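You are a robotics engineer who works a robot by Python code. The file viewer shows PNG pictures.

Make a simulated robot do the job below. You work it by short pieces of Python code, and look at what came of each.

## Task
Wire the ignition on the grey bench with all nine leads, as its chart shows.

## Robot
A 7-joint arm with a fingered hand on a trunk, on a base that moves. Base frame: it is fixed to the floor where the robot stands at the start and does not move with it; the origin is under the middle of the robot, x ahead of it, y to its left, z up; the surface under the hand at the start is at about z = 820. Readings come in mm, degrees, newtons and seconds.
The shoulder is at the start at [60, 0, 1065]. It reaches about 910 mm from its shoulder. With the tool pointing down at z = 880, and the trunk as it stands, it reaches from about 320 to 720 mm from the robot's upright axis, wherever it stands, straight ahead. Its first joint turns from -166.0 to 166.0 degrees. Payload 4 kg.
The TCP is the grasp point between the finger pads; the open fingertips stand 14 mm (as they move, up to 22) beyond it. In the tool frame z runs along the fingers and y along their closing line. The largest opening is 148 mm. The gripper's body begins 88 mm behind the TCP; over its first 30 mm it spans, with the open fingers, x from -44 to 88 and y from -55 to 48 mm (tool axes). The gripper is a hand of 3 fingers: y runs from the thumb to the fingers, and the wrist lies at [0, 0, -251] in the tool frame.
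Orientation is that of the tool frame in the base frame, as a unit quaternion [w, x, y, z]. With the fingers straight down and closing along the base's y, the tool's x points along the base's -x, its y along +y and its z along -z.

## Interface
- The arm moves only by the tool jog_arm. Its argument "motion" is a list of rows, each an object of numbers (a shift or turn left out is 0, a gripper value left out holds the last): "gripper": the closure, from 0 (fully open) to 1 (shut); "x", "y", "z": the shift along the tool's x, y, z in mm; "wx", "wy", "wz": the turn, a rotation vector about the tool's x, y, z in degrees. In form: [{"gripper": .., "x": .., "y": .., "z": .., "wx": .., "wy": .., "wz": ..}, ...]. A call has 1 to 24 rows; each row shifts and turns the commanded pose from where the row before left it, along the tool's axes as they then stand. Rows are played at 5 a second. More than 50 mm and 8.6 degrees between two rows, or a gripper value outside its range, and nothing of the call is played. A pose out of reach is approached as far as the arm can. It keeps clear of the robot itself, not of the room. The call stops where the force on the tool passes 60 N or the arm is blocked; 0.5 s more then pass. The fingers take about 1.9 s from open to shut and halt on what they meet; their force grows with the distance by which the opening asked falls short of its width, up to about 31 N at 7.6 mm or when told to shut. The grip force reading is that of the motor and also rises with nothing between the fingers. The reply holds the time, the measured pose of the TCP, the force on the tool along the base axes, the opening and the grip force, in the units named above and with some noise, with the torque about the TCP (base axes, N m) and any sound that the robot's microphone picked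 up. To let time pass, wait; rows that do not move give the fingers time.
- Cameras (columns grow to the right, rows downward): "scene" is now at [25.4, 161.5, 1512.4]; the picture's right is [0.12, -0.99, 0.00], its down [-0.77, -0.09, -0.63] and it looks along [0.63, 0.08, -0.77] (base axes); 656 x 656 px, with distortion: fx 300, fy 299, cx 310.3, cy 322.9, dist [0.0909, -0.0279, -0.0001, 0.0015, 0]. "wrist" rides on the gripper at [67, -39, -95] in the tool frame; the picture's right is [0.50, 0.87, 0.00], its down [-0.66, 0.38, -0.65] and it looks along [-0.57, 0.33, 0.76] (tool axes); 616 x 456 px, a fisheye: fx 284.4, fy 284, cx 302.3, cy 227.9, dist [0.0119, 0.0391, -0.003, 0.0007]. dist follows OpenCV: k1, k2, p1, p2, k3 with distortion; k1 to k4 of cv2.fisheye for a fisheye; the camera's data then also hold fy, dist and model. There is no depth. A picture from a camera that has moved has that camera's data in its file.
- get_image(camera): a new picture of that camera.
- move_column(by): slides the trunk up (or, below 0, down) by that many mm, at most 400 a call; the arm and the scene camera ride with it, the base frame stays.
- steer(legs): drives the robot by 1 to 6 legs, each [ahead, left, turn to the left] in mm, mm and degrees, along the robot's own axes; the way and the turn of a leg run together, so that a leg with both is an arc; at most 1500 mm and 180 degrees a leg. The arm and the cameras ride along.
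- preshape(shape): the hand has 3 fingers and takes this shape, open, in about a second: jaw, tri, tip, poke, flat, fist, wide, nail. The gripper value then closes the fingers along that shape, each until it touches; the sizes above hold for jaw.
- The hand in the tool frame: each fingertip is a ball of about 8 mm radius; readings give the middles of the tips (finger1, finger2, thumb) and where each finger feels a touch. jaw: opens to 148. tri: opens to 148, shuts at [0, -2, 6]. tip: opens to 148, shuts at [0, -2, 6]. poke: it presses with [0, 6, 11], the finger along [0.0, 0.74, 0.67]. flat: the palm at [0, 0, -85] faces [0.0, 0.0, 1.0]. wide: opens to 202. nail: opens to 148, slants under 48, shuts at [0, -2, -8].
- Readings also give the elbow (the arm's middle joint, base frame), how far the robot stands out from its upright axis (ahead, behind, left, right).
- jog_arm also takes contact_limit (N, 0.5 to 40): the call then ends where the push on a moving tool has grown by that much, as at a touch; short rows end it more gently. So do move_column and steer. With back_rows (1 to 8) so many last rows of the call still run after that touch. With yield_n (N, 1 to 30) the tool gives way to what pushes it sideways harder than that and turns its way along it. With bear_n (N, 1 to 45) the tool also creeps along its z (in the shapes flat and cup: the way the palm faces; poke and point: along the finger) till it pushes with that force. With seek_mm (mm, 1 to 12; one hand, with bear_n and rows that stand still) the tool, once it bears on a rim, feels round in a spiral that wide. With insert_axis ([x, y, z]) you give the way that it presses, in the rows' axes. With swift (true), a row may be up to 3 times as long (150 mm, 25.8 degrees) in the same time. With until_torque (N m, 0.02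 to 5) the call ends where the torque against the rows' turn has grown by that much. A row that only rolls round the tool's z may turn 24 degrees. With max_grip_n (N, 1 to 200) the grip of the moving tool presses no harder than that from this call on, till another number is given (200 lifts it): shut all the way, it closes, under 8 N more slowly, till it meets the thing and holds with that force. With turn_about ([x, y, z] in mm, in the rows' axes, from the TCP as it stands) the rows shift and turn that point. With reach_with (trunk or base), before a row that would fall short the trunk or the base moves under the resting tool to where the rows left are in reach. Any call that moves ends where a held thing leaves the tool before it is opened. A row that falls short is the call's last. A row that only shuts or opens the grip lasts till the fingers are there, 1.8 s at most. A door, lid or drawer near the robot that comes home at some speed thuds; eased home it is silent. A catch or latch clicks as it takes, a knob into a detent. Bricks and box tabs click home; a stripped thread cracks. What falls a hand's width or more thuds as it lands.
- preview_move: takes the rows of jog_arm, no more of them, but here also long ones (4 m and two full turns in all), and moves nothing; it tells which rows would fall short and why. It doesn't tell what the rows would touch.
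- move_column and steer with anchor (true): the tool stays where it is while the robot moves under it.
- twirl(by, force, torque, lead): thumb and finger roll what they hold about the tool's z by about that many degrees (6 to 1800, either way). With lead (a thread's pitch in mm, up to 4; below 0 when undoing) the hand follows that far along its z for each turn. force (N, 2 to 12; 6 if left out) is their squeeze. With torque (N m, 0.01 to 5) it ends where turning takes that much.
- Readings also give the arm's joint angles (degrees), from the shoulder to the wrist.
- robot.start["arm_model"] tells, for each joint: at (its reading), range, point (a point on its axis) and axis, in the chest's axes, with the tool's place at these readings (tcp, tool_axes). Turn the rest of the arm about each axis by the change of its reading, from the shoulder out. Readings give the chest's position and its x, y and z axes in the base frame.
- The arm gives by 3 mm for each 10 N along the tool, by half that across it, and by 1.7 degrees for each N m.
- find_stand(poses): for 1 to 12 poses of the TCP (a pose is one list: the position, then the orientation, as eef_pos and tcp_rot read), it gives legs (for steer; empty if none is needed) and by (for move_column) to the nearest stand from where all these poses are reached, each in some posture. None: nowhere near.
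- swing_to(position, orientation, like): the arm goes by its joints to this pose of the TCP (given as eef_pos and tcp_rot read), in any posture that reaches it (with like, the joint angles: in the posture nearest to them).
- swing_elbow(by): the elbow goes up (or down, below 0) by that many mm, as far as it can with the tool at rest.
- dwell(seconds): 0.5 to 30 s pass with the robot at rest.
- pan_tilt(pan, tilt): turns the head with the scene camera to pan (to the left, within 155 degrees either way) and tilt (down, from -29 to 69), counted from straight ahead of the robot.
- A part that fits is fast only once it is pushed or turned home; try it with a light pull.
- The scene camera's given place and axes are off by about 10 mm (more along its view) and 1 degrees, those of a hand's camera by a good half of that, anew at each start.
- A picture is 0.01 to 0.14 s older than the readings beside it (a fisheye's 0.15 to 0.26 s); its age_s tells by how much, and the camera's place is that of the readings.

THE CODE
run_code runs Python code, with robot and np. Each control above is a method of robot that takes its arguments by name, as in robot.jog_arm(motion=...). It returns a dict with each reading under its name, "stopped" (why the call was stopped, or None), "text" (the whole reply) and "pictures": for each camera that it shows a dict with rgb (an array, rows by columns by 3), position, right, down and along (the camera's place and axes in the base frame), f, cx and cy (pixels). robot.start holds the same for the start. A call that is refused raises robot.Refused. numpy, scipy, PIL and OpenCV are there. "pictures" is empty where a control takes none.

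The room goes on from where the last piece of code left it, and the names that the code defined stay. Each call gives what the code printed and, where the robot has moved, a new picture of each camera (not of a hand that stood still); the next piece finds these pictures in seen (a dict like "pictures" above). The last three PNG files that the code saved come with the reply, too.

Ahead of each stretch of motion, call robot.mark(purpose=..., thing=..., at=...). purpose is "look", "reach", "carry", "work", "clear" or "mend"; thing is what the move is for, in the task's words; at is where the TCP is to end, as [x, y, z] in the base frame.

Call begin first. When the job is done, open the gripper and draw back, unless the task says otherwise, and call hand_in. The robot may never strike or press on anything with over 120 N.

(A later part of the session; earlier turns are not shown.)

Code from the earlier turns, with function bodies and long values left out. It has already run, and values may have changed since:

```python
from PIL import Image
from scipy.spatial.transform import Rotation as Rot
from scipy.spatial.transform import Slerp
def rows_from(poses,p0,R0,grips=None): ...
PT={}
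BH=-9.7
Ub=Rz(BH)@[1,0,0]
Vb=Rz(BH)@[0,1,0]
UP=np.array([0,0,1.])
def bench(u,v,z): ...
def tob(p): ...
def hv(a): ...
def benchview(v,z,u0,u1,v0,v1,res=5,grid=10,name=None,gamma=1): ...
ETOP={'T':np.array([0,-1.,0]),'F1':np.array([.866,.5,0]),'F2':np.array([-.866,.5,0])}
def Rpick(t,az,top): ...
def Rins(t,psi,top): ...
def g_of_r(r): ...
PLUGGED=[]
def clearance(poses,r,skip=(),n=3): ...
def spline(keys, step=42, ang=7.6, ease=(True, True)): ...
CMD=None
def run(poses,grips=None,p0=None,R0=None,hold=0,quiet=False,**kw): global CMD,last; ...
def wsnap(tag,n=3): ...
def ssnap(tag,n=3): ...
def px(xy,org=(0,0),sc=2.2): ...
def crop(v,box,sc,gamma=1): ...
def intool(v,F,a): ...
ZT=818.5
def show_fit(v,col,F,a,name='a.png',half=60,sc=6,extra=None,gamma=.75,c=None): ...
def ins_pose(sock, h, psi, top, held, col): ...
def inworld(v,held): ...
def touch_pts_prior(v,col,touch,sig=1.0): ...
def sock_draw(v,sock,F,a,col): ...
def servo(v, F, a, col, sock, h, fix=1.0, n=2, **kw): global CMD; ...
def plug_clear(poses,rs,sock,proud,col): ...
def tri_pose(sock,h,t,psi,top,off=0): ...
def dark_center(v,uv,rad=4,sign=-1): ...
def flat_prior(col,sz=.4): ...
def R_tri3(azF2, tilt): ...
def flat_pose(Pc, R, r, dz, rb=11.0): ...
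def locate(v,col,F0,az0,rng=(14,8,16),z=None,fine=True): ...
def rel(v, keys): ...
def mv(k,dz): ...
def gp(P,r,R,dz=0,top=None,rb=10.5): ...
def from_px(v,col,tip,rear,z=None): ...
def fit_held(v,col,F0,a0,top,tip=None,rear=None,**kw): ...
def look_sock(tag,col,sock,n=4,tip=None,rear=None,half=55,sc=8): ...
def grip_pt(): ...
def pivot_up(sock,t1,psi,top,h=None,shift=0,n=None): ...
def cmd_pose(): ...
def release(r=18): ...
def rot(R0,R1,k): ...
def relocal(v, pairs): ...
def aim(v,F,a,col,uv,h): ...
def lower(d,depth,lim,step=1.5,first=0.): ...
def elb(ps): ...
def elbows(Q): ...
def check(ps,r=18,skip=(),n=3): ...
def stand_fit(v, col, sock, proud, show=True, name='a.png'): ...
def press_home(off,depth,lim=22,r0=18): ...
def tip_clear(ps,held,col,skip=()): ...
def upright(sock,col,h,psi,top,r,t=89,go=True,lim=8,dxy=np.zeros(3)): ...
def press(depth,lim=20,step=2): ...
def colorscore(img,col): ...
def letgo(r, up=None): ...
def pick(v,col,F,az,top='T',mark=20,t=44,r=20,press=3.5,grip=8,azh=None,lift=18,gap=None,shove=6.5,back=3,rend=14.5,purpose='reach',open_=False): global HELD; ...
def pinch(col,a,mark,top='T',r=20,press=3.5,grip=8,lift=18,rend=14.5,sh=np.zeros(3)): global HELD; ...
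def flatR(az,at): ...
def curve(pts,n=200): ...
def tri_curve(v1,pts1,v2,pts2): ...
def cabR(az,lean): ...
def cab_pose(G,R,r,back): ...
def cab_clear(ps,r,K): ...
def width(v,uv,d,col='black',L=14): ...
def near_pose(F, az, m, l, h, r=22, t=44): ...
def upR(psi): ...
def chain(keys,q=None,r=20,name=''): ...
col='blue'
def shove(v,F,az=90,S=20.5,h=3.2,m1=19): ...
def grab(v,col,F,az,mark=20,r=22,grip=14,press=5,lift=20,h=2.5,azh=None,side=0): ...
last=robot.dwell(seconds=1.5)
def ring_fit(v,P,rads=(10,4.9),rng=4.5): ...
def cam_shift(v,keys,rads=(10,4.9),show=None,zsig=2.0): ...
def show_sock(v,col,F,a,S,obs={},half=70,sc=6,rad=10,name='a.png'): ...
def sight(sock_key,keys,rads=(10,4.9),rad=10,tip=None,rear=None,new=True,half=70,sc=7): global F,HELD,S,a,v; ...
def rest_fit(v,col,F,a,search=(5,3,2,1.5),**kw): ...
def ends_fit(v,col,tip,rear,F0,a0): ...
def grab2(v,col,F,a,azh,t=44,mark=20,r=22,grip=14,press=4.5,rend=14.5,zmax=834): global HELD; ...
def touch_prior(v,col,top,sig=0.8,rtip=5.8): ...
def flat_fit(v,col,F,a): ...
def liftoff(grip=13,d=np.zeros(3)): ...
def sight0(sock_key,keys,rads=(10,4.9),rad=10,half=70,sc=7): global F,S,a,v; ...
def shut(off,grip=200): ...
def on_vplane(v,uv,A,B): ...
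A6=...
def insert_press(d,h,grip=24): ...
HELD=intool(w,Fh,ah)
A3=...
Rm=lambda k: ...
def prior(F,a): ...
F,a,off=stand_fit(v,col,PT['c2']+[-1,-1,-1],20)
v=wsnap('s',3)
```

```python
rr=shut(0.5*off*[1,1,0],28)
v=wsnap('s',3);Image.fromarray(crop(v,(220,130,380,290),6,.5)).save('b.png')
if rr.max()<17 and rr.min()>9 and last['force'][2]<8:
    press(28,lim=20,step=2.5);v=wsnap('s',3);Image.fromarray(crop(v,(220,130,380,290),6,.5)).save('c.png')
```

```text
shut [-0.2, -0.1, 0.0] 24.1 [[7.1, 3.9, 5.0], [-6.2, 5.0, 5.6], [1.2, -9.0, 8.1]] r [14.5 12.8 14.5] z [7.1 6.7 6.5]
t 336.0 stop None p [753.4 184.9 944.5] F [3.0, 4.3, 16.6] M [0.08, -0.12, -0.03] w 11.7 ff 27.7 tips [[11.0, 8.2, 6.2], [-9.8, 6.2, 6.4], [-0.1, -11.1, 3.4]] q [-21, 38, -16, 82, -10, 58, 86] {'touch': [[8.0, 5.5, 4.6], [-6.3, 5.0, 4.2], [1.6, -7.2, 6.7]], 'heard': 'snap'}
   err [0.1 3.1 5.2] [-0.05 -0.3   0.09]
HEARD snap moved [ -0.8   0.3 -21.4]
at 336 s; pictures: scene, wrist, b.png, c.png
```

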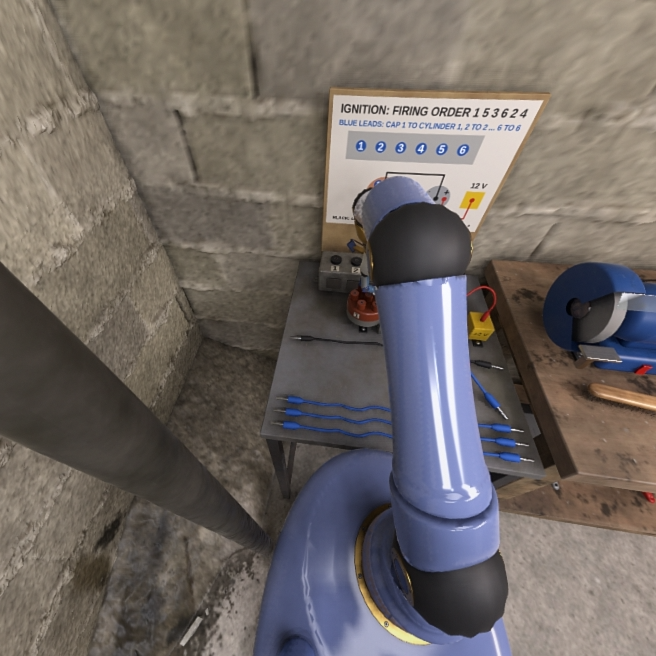

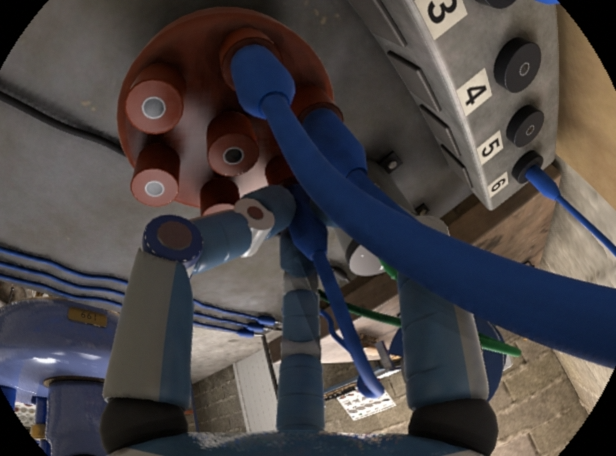

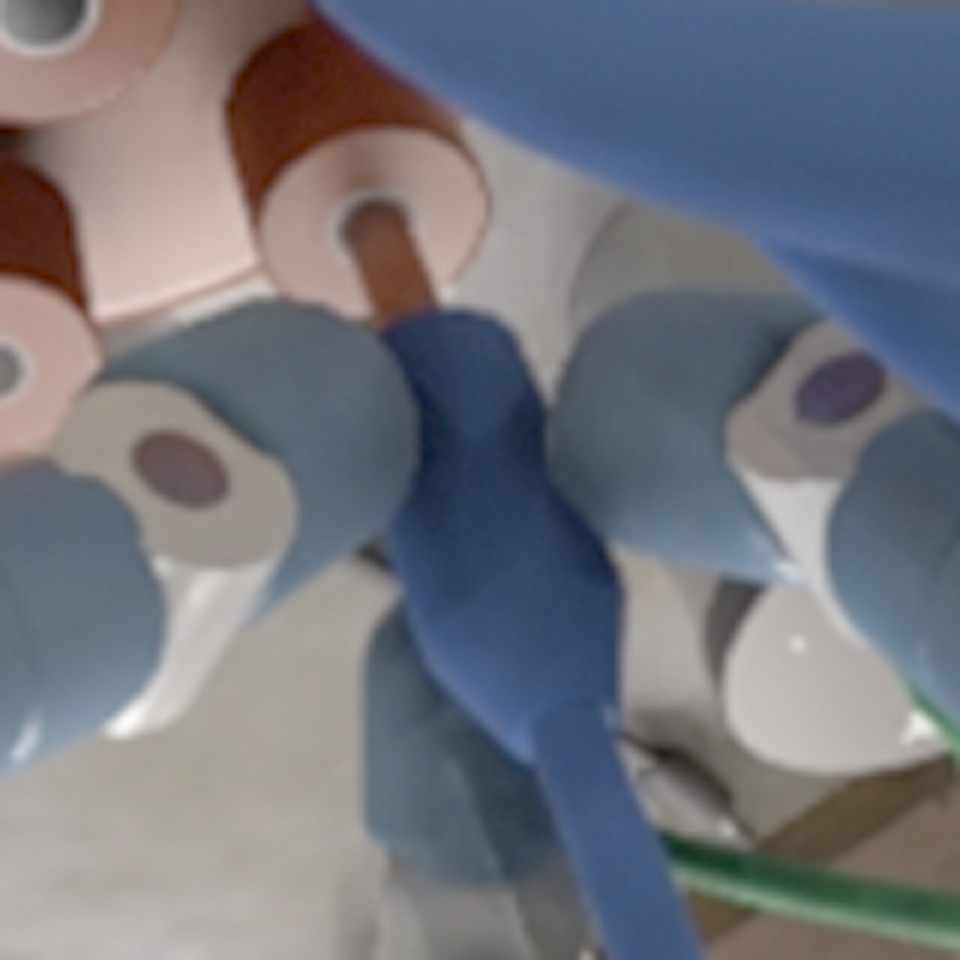

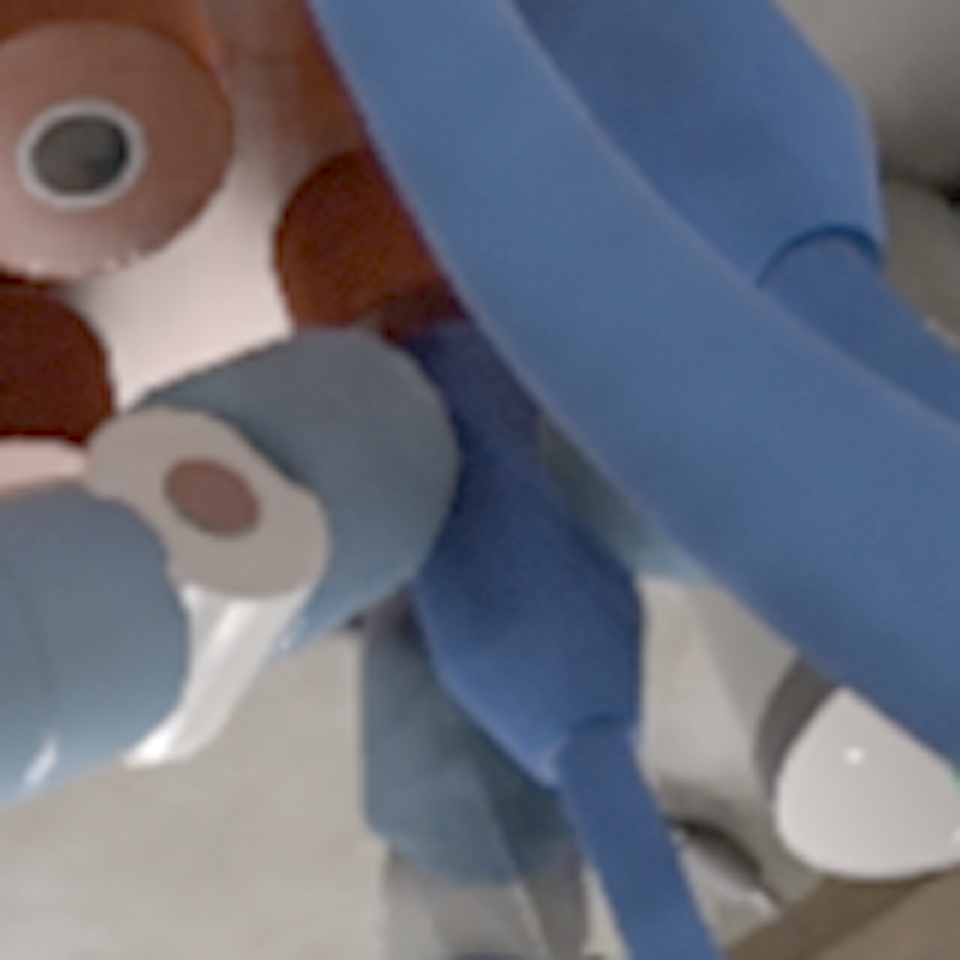

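```python
PLUGGED.append('c2')
s=ssnap('s',4);Image.fromarray(crop(s,(460,350,540,470),8,.8)).save('a.png')
benchview(s,ZT+8,60,300,-300,-120,res=4,name='b.png')
```

```text
at 336 s; pictures: a.png, b.png
```

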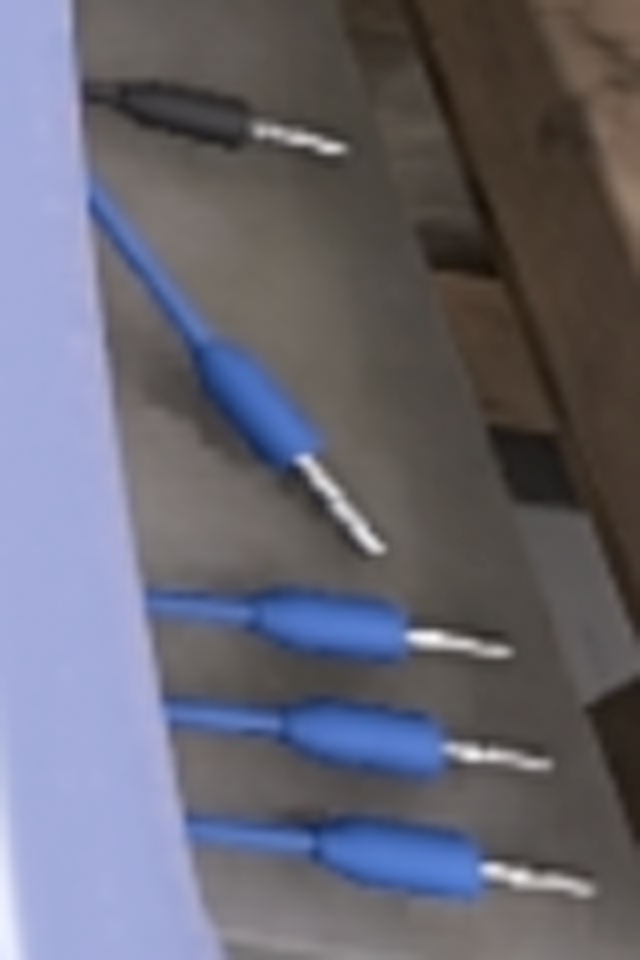

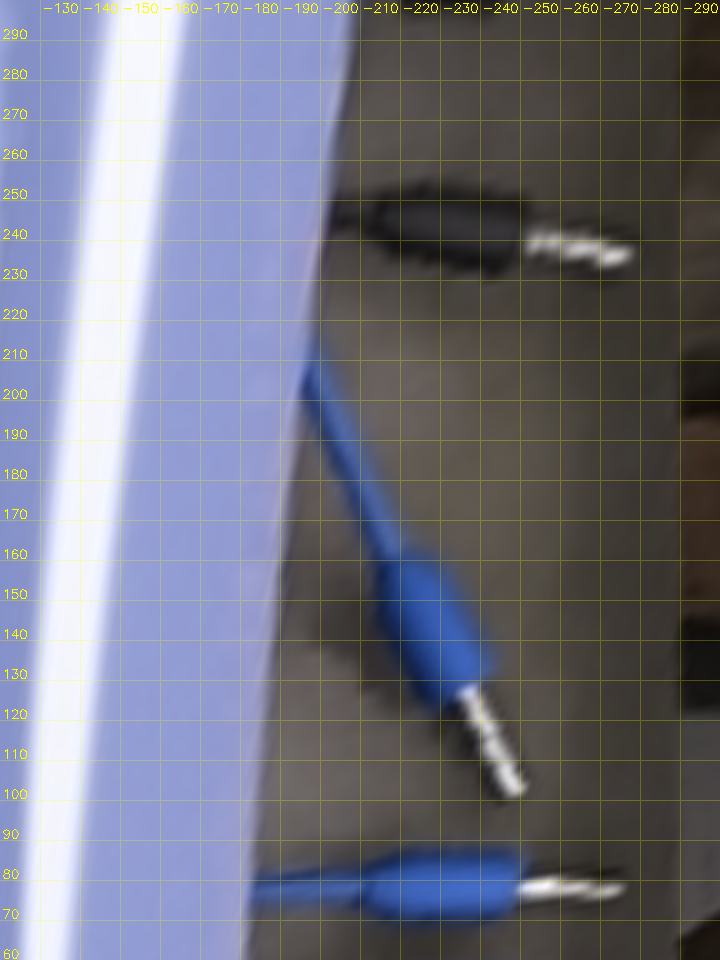

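```python
F,a,az=ends_fit(s,col,px((381,552),(460,350),8),px((202,345),(460,350),8),bench(125,-235,830),hv(BH-150)*.96-UP*.28)
show_fit(s,col,F,a,half=40,sc=8)
r=22
for t in (43,):
  for azh in (az,):
    Rg=Rpick(t,BH+azh,'T');C=F-20.5*a;pg=gp(C,r,Rg,22,'T');print(tob(pg))
p0,R0=cmd_pose();p0=p0+[0,0,5]
keys=[(p0,R0),(p0+[0,0,25]+2*Vb,R0),(p0+[0,0,46]+16*Vb-5*Ub,R0),(p0+[0,0,56]+42*Vb-30*Ub,R0),(bench(265,70,1000),upR(150)),(bench(150,-80,960),upR(195)),(pg+[0,0,28]+14*Vb-6*Ub,Slerp([0,1],Rot.from_matrix([upR(195),Rg]))([.8]).as_matrix()[0]),(pg,Rg)]
ps=spline(keys,step=42,ang=7.6);check(ps,22);print(cab_clear(ps,22,A6));print(cab_clear(ps,22,A3))
K2=np.array([bench(361,31,960),bench(358,26,1010),bench(335,-10,1045),bench(290,-80,1010),bench(220,-160,910),F-36*a]);print(cab_clear(ps,22,K2))
```

```text
(62, 0.31) F [ 126.9 -234.4  828.6] az -140.2 pitch 14.1 mid z 833.2
box (np.int64(455), np.int64(364), np.int64(535), np.int64(444)) sc 8
[ 139.13 -224.2   862.89]
n 22 q end [  6.  44. -12. 101. -30.  66. -37.   0.] qmin [-26.   8. -16.  80. -30.  50. -38.] qmax [ 11.  44.  -2. 122.   1.  66.  88.   0.] pole min 270.0 end 406.0 elbow [ 456.  175. 1283.]
[('plc2', (3.8, 0, 8)), ('plc6', (9.1, 0, 9)), ('twc0', (19.9, 0, 0))]
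[-9.0, 12.0, 41.0, 50.0, 59.0, 66.0, 74.0, 84.0, 96.0, 112.0, 132.0, 156.0, 184.0, 212.0, 231.0, 233.0, 221.0, 204.0, 187.0, 170.0, 155.0, 147.0]
[11.0, 13.0, 19.0, 29.0, 38.0, 46.0, 54.0, 65.0, 79.0, 100.0, 127.0, 158.0, 192.0, 224.0, 249.0, 260.0, 252.0, 241.0, 229.0, 216.0, 199.0, 189.0]
[11.0, 12.0, 34.0, 42.0, 49.0, 55.0, 61.0, 60.0, 62.0, 66.0, 69.0, 71.0, 72.0, 72.0, 70.0, 63.0, 56.0, 50.0, 42.0, 35.0, 10.0, -4.0]
at 336 s; pictures: scene, wrist, a.png
```

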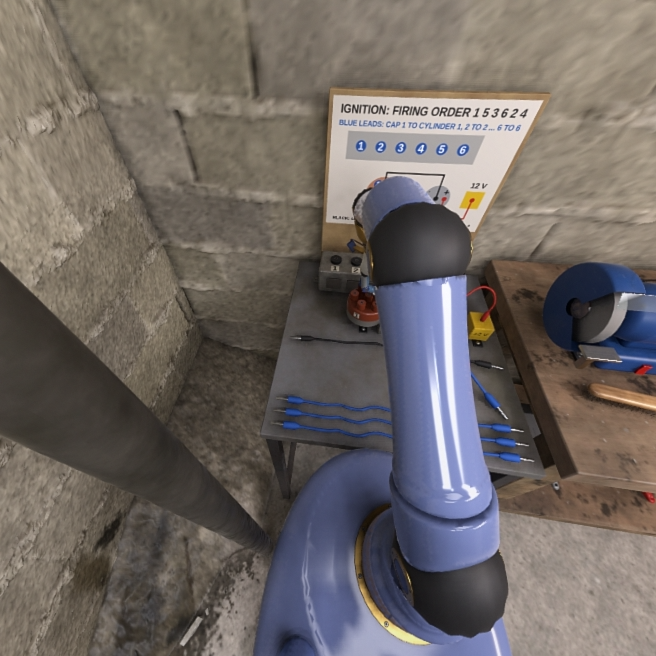

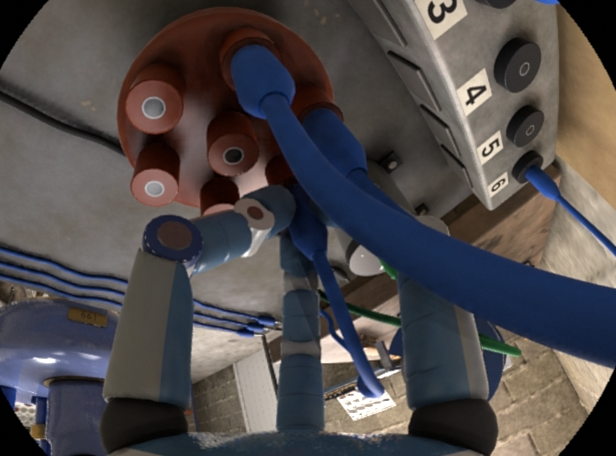

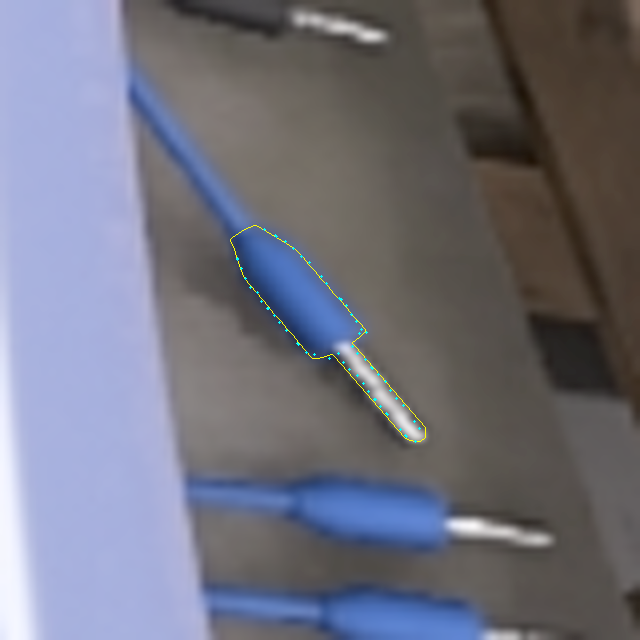

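```python
robot.mark(purpose='clear',thing='blue lead 2, cap end',at=list(keys[3][0]))
p0,R0=letgo(21.5)
keys[0]=(p0,R0);ps=spline(keys,step=42,ang=7.6)
run(ps[:5],[g_of_r(22)]*5,p0,R0,quiet=True);print(last['force'],last['stopped'])
w=wsnap('s',1);Image.fromarray(w['rgb']).save('b.png')
```

```text
[-0.1, 0.1, 0.1] None
at 339 s; pictures: scene, wrist, b.png
```

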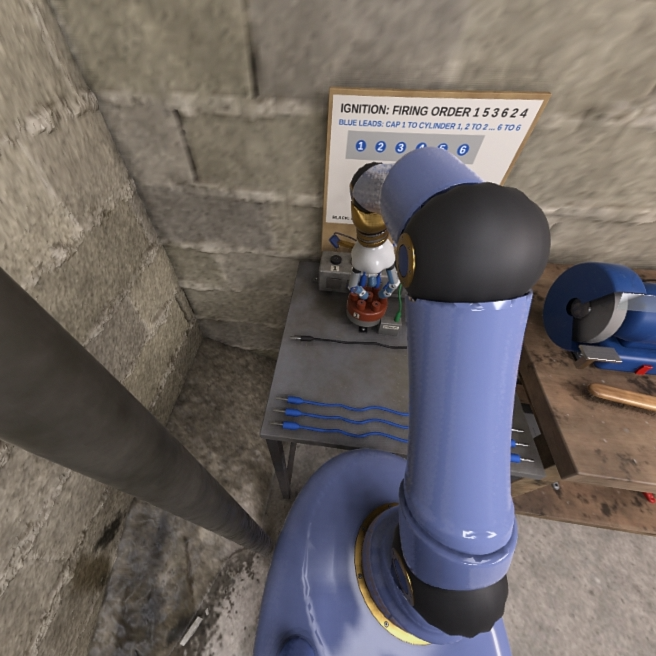

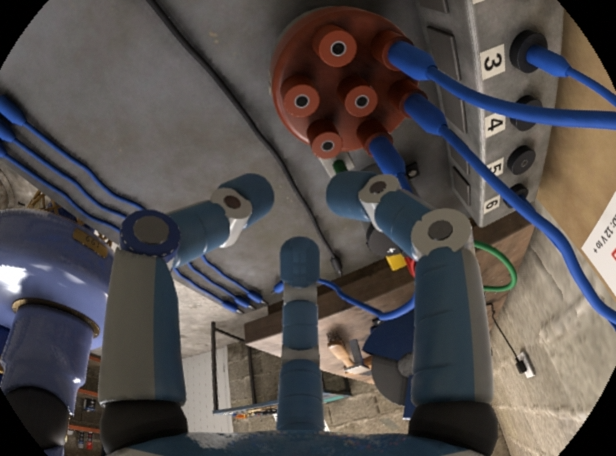

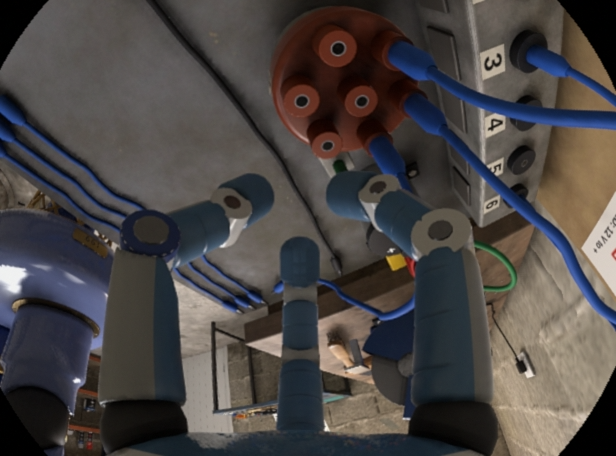

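```python
robot.mark(purpose='reach',thing='blue lead 2, other plug',at=list(pg))
run(ps[5:],hold=2)
v=wsnap('h',3);show_fit(v,col,F,a,half=80,sc=5,gamma=.7)
Image.fromarray(crop(v,(0,0,616,456),2,.8)).save('b.png')
```

```text
t 342.8 stop None p [493.3 -33.  861.9] F [0.2, 0.4, 0.2] M [0.03, -0.03, 0.01] w 27.8 ff 0.0 tips [[19.1, 10.9, 6.2], [-19.6, 11.5, 6.0], [-0.2, -21.8, 6.2]] q [6, 44, -12, 101, -29, 66, -37] {'mean force': [0.36, -0.56, -0.03]}
   err [-1.5  0.8 -1. ] [ 0.17  0.6  -0.38]
box (np.int64(242), np.int64(121), np.int64(402), np.int64(281)) sc 5
at 343 s; pictures: scene, wrist, a.png, b.png
```

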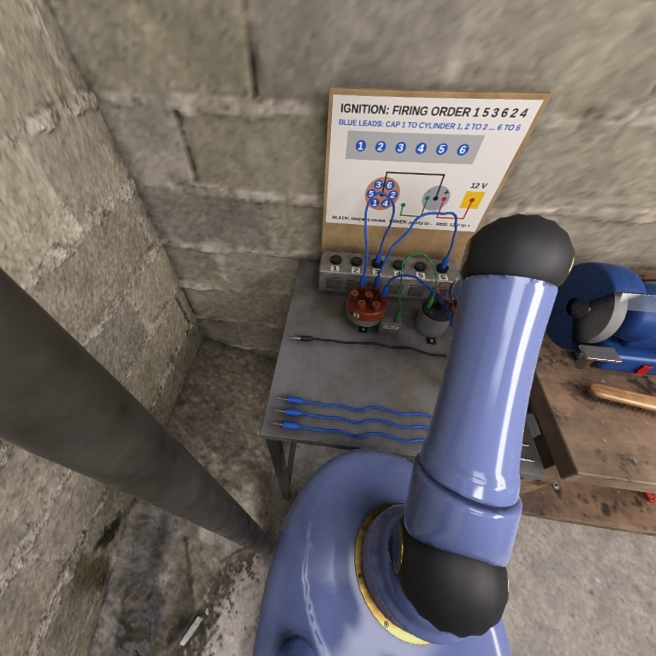

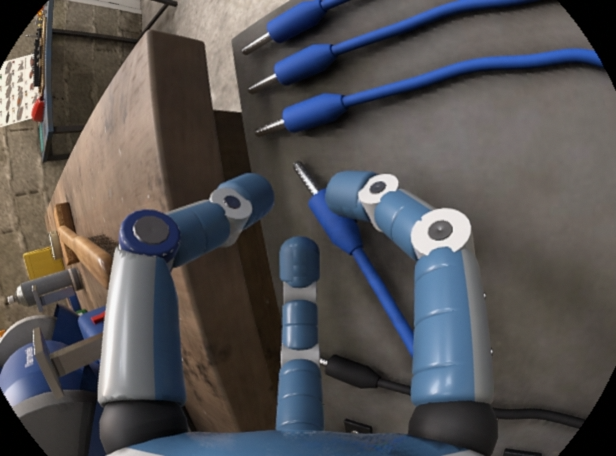

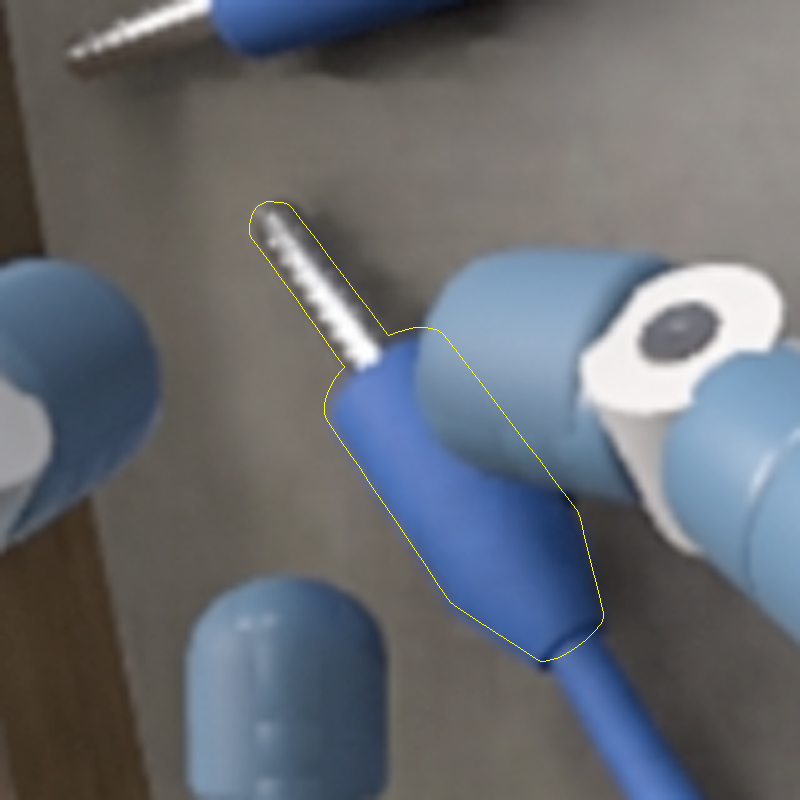

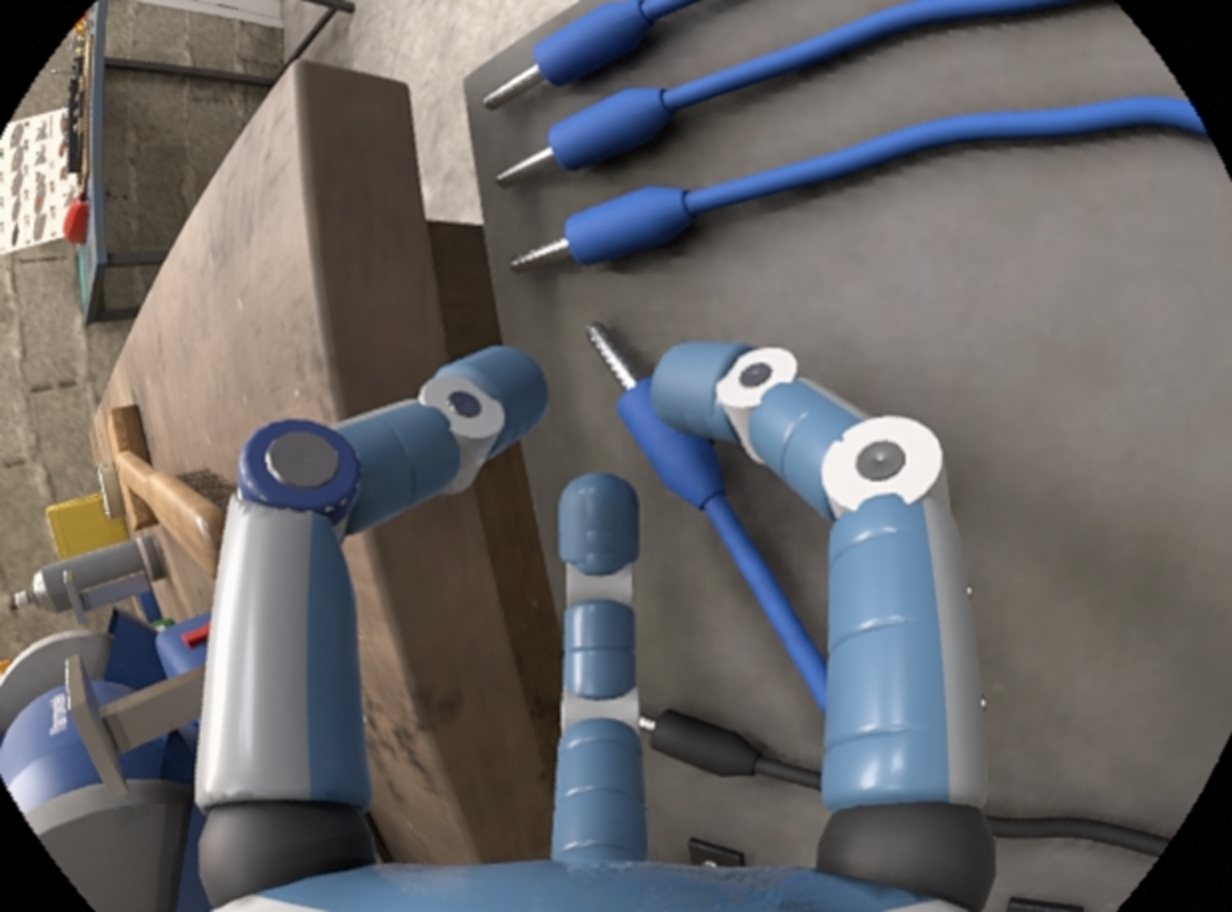

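```python
org=(242,121)
F,a,az=ends_fit(v,col,px((268,212),org,5),px((575,648),org,5),F,a);show_fit(v,col,F,a,half=80,sc=5,gamma=.7);
```

```text
(81, 0.73) F [ 127.8 -233.2  829.1] az -140.6 pitch 15.2 mid z 834.1
box (np.int64(244), np.int64(123), np.int64(404), np.int64(283)) sc 5
at 343 s; pictures: a.png
```

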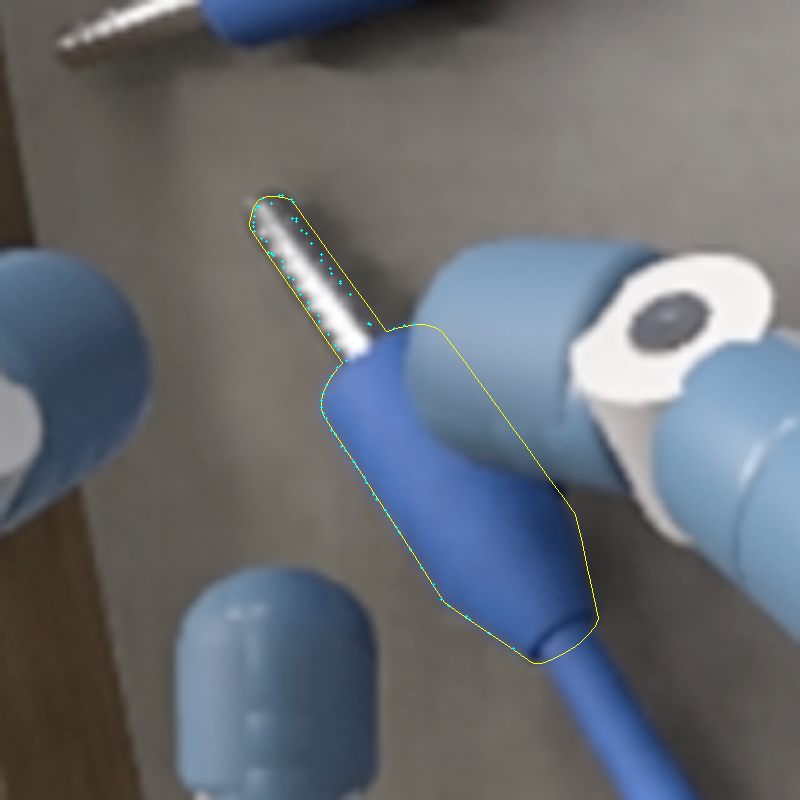

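```python
robot.mark(purpose='reach',thing='blue lead 2, other plug',at=list(F-20*a))
w=grab2(v,col,F,a,az,t=43,mark=20.5,press=3.5,rend=15,grip=15)
T=last.get('touch')
if T and all(x is not None for x in T):
    robot.mark(purpose='carry',thing='blue lead 2 to cylinder 2',at=list(PT['z2']+[0,0,60]))
    w=liftoff(15,6*Ub+6*Vb)
    Fh,ah=fit_held(w,col,*inworld(w,HELD),'T',search=(6,4,3,2,1.5));show_fit(w,col,Fh,ah,name='b.png',half=80,sc=5,gamma=.6,c=np.array([290,201]))
```

```text
touch True [0.7, -0.2, 3.7] [[14.7, 14.2, 14.7], [-15.1, 14.4, 14.9], None] [array([ 131.6, -205.8,  829.9]), array([ 154.9, -233.9,  829.6]), array([ 124.9, -235.2,  851.6])]
shut [-0.5, -0.7, 0.4] 14.3 [[7.3, 6.8, 3.1], [-7.2, 5.0, 2.6], [0.3, -8.6, 6.2]] [array([ 133.7, -210.4,  829.3]), array([ 148.9, -230.6,  830. ]), array([ 131.3, -228.5,  842.7])]
box (np.int64(221), np.int64(123), np.int64(381), np.int64(283)) sc 5
t 347.7 stop None p [503.2 -29.3 866.3] F [0.1, 0.2, -0.2] M [-0.01, -0.01, 0.01] w 22.9 ff 15.2 tips [[12.9, 7.0, 2.9], [-13.8, 6.4, 2.9], [0.5, -11.9, 2.2]] q [6, 44, -12, 100, -29, 67, -37] {'touch': [[7.0, 6.2, 2.9], [-6.3, 5.4, 3.8], [-0.4, -6.8, 5.0]]}
   err [ 0.3 -1.7 -0.8] [-0.06 -0.04  0.04]
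box (np.int64(210), np.int64(121), np.int64(370), np.int64(281)) sc 5
(68, 0.68) F_tool [-1.4 -4.4 17.5] t 65.4 skew 3.5 marks [18.8, 17.0, 10.9] dist [13.9, 13.9, 13.2]
box (np.int64(210), np.int64(121), np.int64(370), np.int64(281)) sc 5
at 348 s; pictures: scene, wrist, a.png, b.png
```

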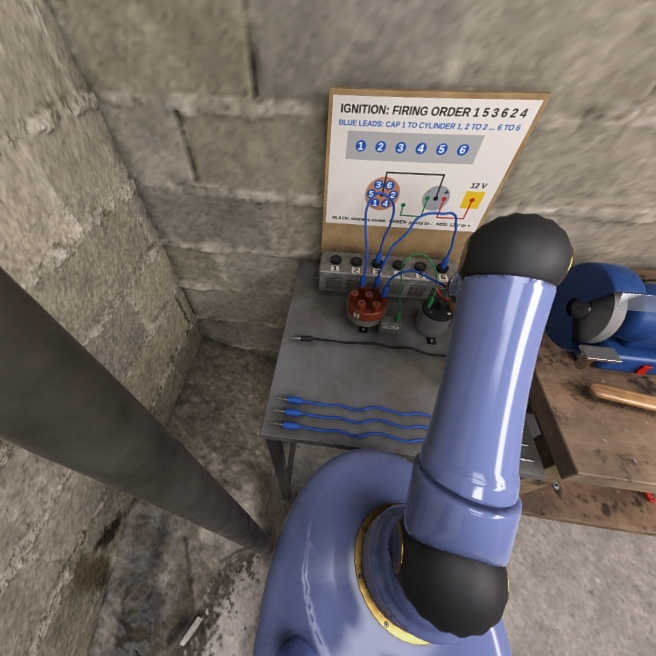

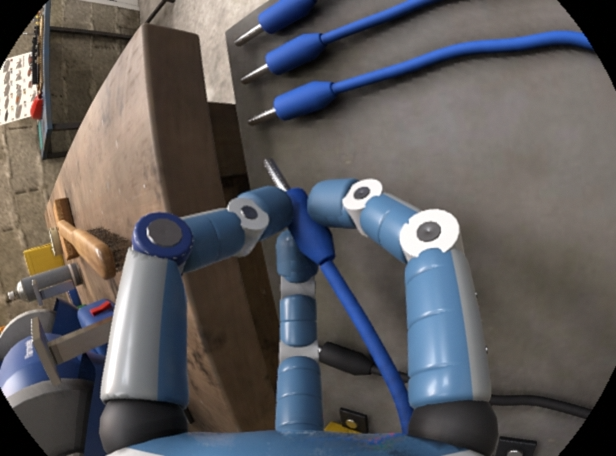

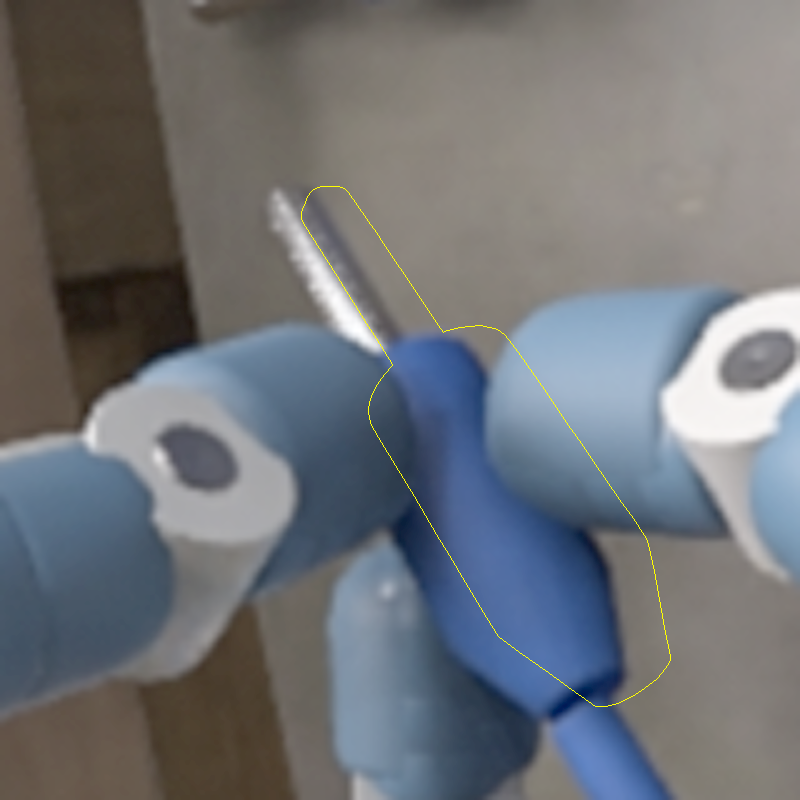

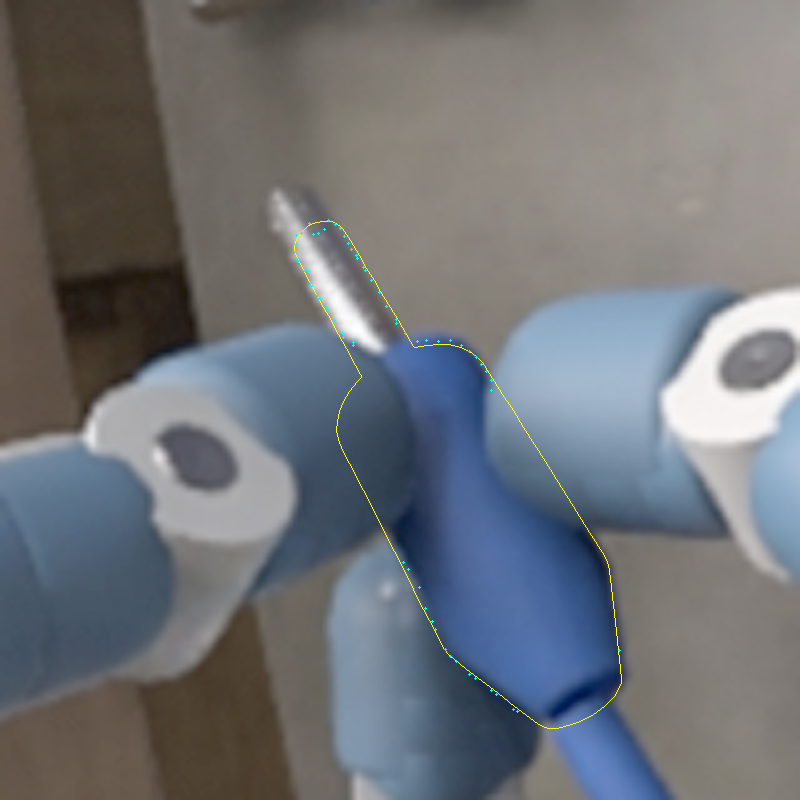

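```python
org=(210,121)
Fh,ah=fit_held(w,col,*inworld(w,HELD),'T',tip=px((290,196),org,5),rear=px((583,700),org,5));show_fit(w,col,Fh,ah,half=80,sc=5,gamma=.6,c=np.array([290,201]));HELD=intool(w,Fh,ah)
def held_t(t,mark=18):
    at=np.cos(np.radians(t))*ETOP['T']+np.sin(np.radians(t))*np.array([0,0,1.]);return (np.array([0,3,1.5])+mark*at,at)
print(HELD,held_t(58))
p0,R0=CMD
for t in (58,72):
  for psi in (130,145,160,175):
    H=held_t(t);p1,R1=ins_pose(PT['z2'],-30,psi,'T',H,col)
    ps=spline([(p0,R0),(bench(230,-60,1050),Rins(70,BH+195,'T')),(bench(380,110,1160),Rins(62,BH+psi+10,'T')),(p1+[0,0,150],R1),(p1,R1)]);print('t',t,'psi',psi);check(ps,14);print(cab_clear(ps[-1:],14,A3))
```

```text
(71, 0.51) F_tool [-0.2 -6.1 17.2] t 59.2 skew -1.4 marks [18.7, 19.0, 9.9] dist [14.1, 13.5, 12.7]
box (np.int64(210), np.int64(121), np.int64(370), np.int64(281)) sc 5
(array([-0.24, -6.13, 17.24]), array([ 0.02, -0.51,  0.86])) (array([ 0.  , -6.54, 16.76]), array([ 0.  , -0.53,  0.85]))
t 58 psi 130
n 25 q end [-18.  81.   4.   3. -33.  85.  69.   8.] qmin [-18.   0. -11.   3. -34.  46. -39.] qmax [ 13.  81.  10. 115.  11.  88.  69.  14.] pole min 288.0 end 352.0 elbow [ 546.  305. 1079.]
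[('well2', (-2.8, 24, 0)), ('block', (7.2, 24, 0)), ('well1', (22.0, 24, 2))]
[40.0]
t 58 psi 145
n 24 q end [-16.  56.   1.  55. -33.  53.  68.   0.] qmin [-16.   0. -11.  34. -33.  46. -40.] qmax [ 13.  56.  10. 115.  11.  76.  68.   0.] pole min 292.0 end 339.0 elbow [ 508.  287. 1224.]
[('well2', (-2.8, 23, 0)), ('block', (7.2, 23, 0)), ('well3', (28.6, 23, 16))]
[29.0]
t 58 psi 160
n 24 q end [-14.  50.  -0.  65. -27.  40.  51.   0.] qmin [-14.   1. -11.  49. -27.  40. -40.] qmax [ 13.  50.   9. 115.  12.  66.  51.   0.] pole min 295.0 end 338.0 elbow [ 493.  276. 1251.]
[('well2', (-2.8, 23, 0)), ('block', (7.2, 23, 0)), ('plz3', (22.7, 23, 19))]
[14.0]
t 58 psi 175
n 24 q end [-11.  47.  -0.  71. -16.  32.  27.   0.] qmin [-11.   1. -11.  55. -27.  32. -40.] qmax [ 13.  47.   8. 115.  13.  66.  27.   0.] pole min 300.0 end 346.0 elbow [ 484.  259. 1265.]
[('well2', (-2.8, 23, 0)), ('block', (7.2, 23, 0)), ('plz3', (18.4, 23, 19))]
[-7.0]
t 72 psi 130
n 25 q end [-13.  72.   7.  18. -24.  81.  66.   7.] qmin [-16.   0. -11.   6. -29.  46. -39.] qmax [ 13.  72.  10. 115.  11. 101.  68.  36.] pole min 288.0 end 371.0 elbow [ 542.  275. 1132.]
[('well2', (0.5, 24, 0)), ('block', (10.5, 24, 0)), ('board', (17.5, 24, 12))]
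[28.0]
t 72 psi 145
n 24 q end [-12.  79.   9.   3. -22.  86.  47.   2.] qmin [-12.   0. -11.   3. -27.  46. -40.] qmax [ 13.  79.  10. 115.  11.  88.  51.  24.] pole min 292.0 end 375.0 elbow [ 548.  275. 1092.]
[('well2', (0.5, 23, 0)), ('block', (10.5, 23, 0)), ('plz3', (22.3, 23, 19))]
[18.0]
t 72 psi 160
n 24 q end [-11.  79.   8.   3. -17.  85.  31.  10.] qmin [-11.   1. -11.   3. -27.  47. -40.] qmax [ 13.  79.   9. 115.  12.  92.  34.  19.] pole min 295.0 end 381.0 elbow [ 549.  267. 1091.]
[('well2', (0.5, 23, 0)), ('block', (10.5, 23, 0)), ('plz3', (18.2, 23, 19))]
[10.0]
t 72 psi 175
n 24 q end [ -7.  58.   5.  46. -10.  59.  18.   0.] qmin [ -9.   1. -11.  20. -27.  47. -40.] qmax [ 13.  60.   8. 115.  13.  85.  18.  11.] pole min 300.0 end 377.0 elbow [ 517.  245. 1210.]
[('well2', (0.5, 23, 0)), ('block', (10.5, 23, 0)), ('plz3', (17.4, 23, 19))]
[-5.0]
at 348 s; pictures: a.png
```

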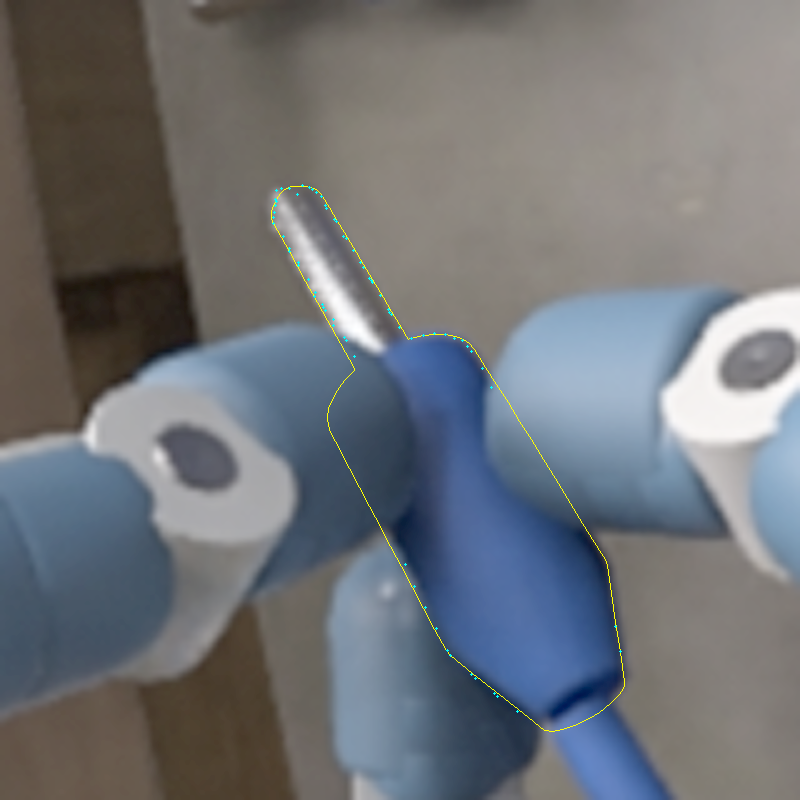

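```python
psi=163
p0,R0=CMD;p1,R1=ins_pose(PT['z2'],75,psi,'T',held_t(62),col)
sl=Slerp([0,1],Rot.from_matrix([R0,R1]));Rm=lambda k:sl([k]).as_matrix()[0]
keys=[(p0,R0),(bench(180,-140,975),Rm(.2)),(bench(235,-15,1095),Rm(.5)),(bench(325,92,1155),Rm(.75)),(bench(430,128,1150),Rm(.92)),(p1+[0,0,45]-12*Ub+10*Vb,R1),(p1,R1)]
ps=spline(keys,step=40,ang=6.5);check(ps,14);print(tob(p1));print(cab_clear(ps,14,A3));print(cab_clear(ps,14,A6))
tips=np.array([p+R@(HELD[0]+30*HELD[1]) for p,R in ps]);C3=curve(A3,80);print([round(float(np.linalg.norm(C3-t,axis=1).min())) for t in tips])
pv=robot.preview_move(motion=rows_from(ps,p0,R0,None)[:24]);print(pv['text'][:600])
```

```text
n 20 q end [-16.  48.  -8.  50.  -9.  58.  32.   0.] qmin [-19.  15. -11.  42. -27.  58. -37.] qmax [  5.  48.  -5. 100.  -7.  83.  32.   0.] pole min 286.0 end 330.0 elbow [ 484.  279. 1263.]
[('board', (44.1, 19, 12)), ('table', (47.3, 0, 8)), ('coilb', (80.1, 0, 25))]
[ 508.14  107.87 1035.92]
[176.0, 169.0, 164.0, 164.0, 171.0, 178.0, 174.0, 165.0, 147.0, 133.0, 123.0, 103.0, 78.0, 50.0, 35.0, 37.0, 31.0, 14.0, 6.0, 5.0]
[131.0, 123.0, 124.0, 133.0, 148.0, 157.0, 157.0, 159.0, 151.0, 144.0, 134.0, 127.0, 117.0, 108.0, 109.0, 115.0, 107.0, 93.0, 85.0, 83.0]
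[437, 409, 381, 353, 326, 299, 272, 243, 213, 183, 154, 124, 90, 57, 39, 54, 77, 74, 67, 64]
every row is in reach
fingertips at the last pose, as now bent (base frame): [[926.0, 240.0, 1035.0], [915.0, 217.0, 1035.0], [906.0, 236.0, 1027.0]]
at 348 s; pictures: scene, wrist
```

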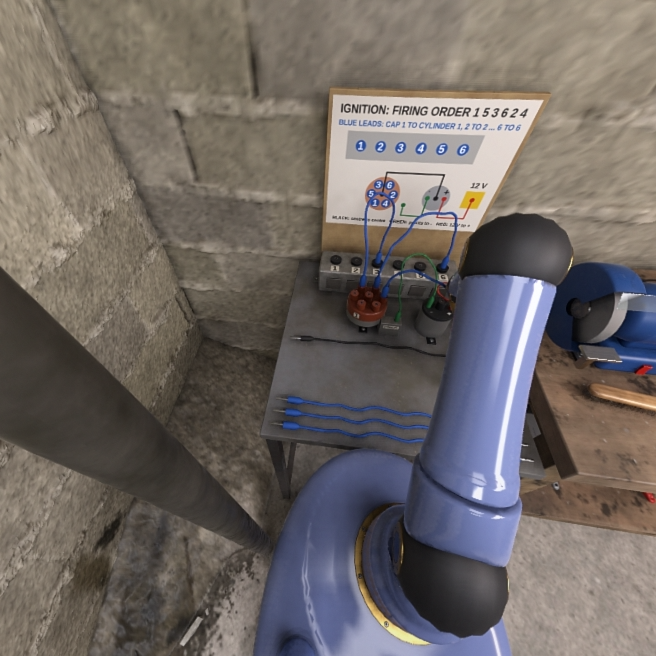

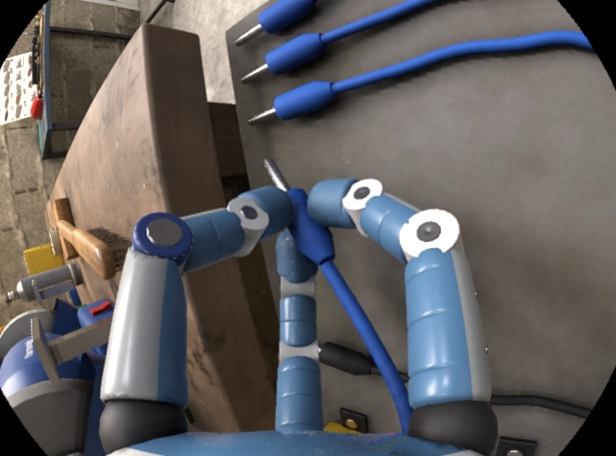

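```python
robot.mark(purpose='carry',thing='blue lead 2 to cylinder 2',at=list(p1))
run(ps[:14]);v=wsnap('c',2);Image.fromarray(crop(v,(0,0,616,456),2,.7)).save('b.png')
s=ssnap('s',2);Image.fromarray(crop(s,(280,130,520,370),4,.8)).save('a.png')
```

```text
t 351.0 stop None p [ 780.   256.8 1156. ] F [0.7, 0.0, 0.1] M [0.01, 0.04, 0.0] w 21.8 ff 15.1 tips [[12.9, 7.0, 2.9], [-12.0, 6.4, 2.8], [-0.3, -10.1, 1.8]] q [-18, 28, -5, 58, -8, 80, 21] {'touch': [[7.3, 5.9, 3.2], [-7.2, 5.5, 2.9], [-0.5, -4.7, 4.8]]}
   err [ 3.3 -0.3  1.9] [ 0.07  0.45 -0.07]
at 351 s; pictures: scene, wrist, b.png, a.png
```

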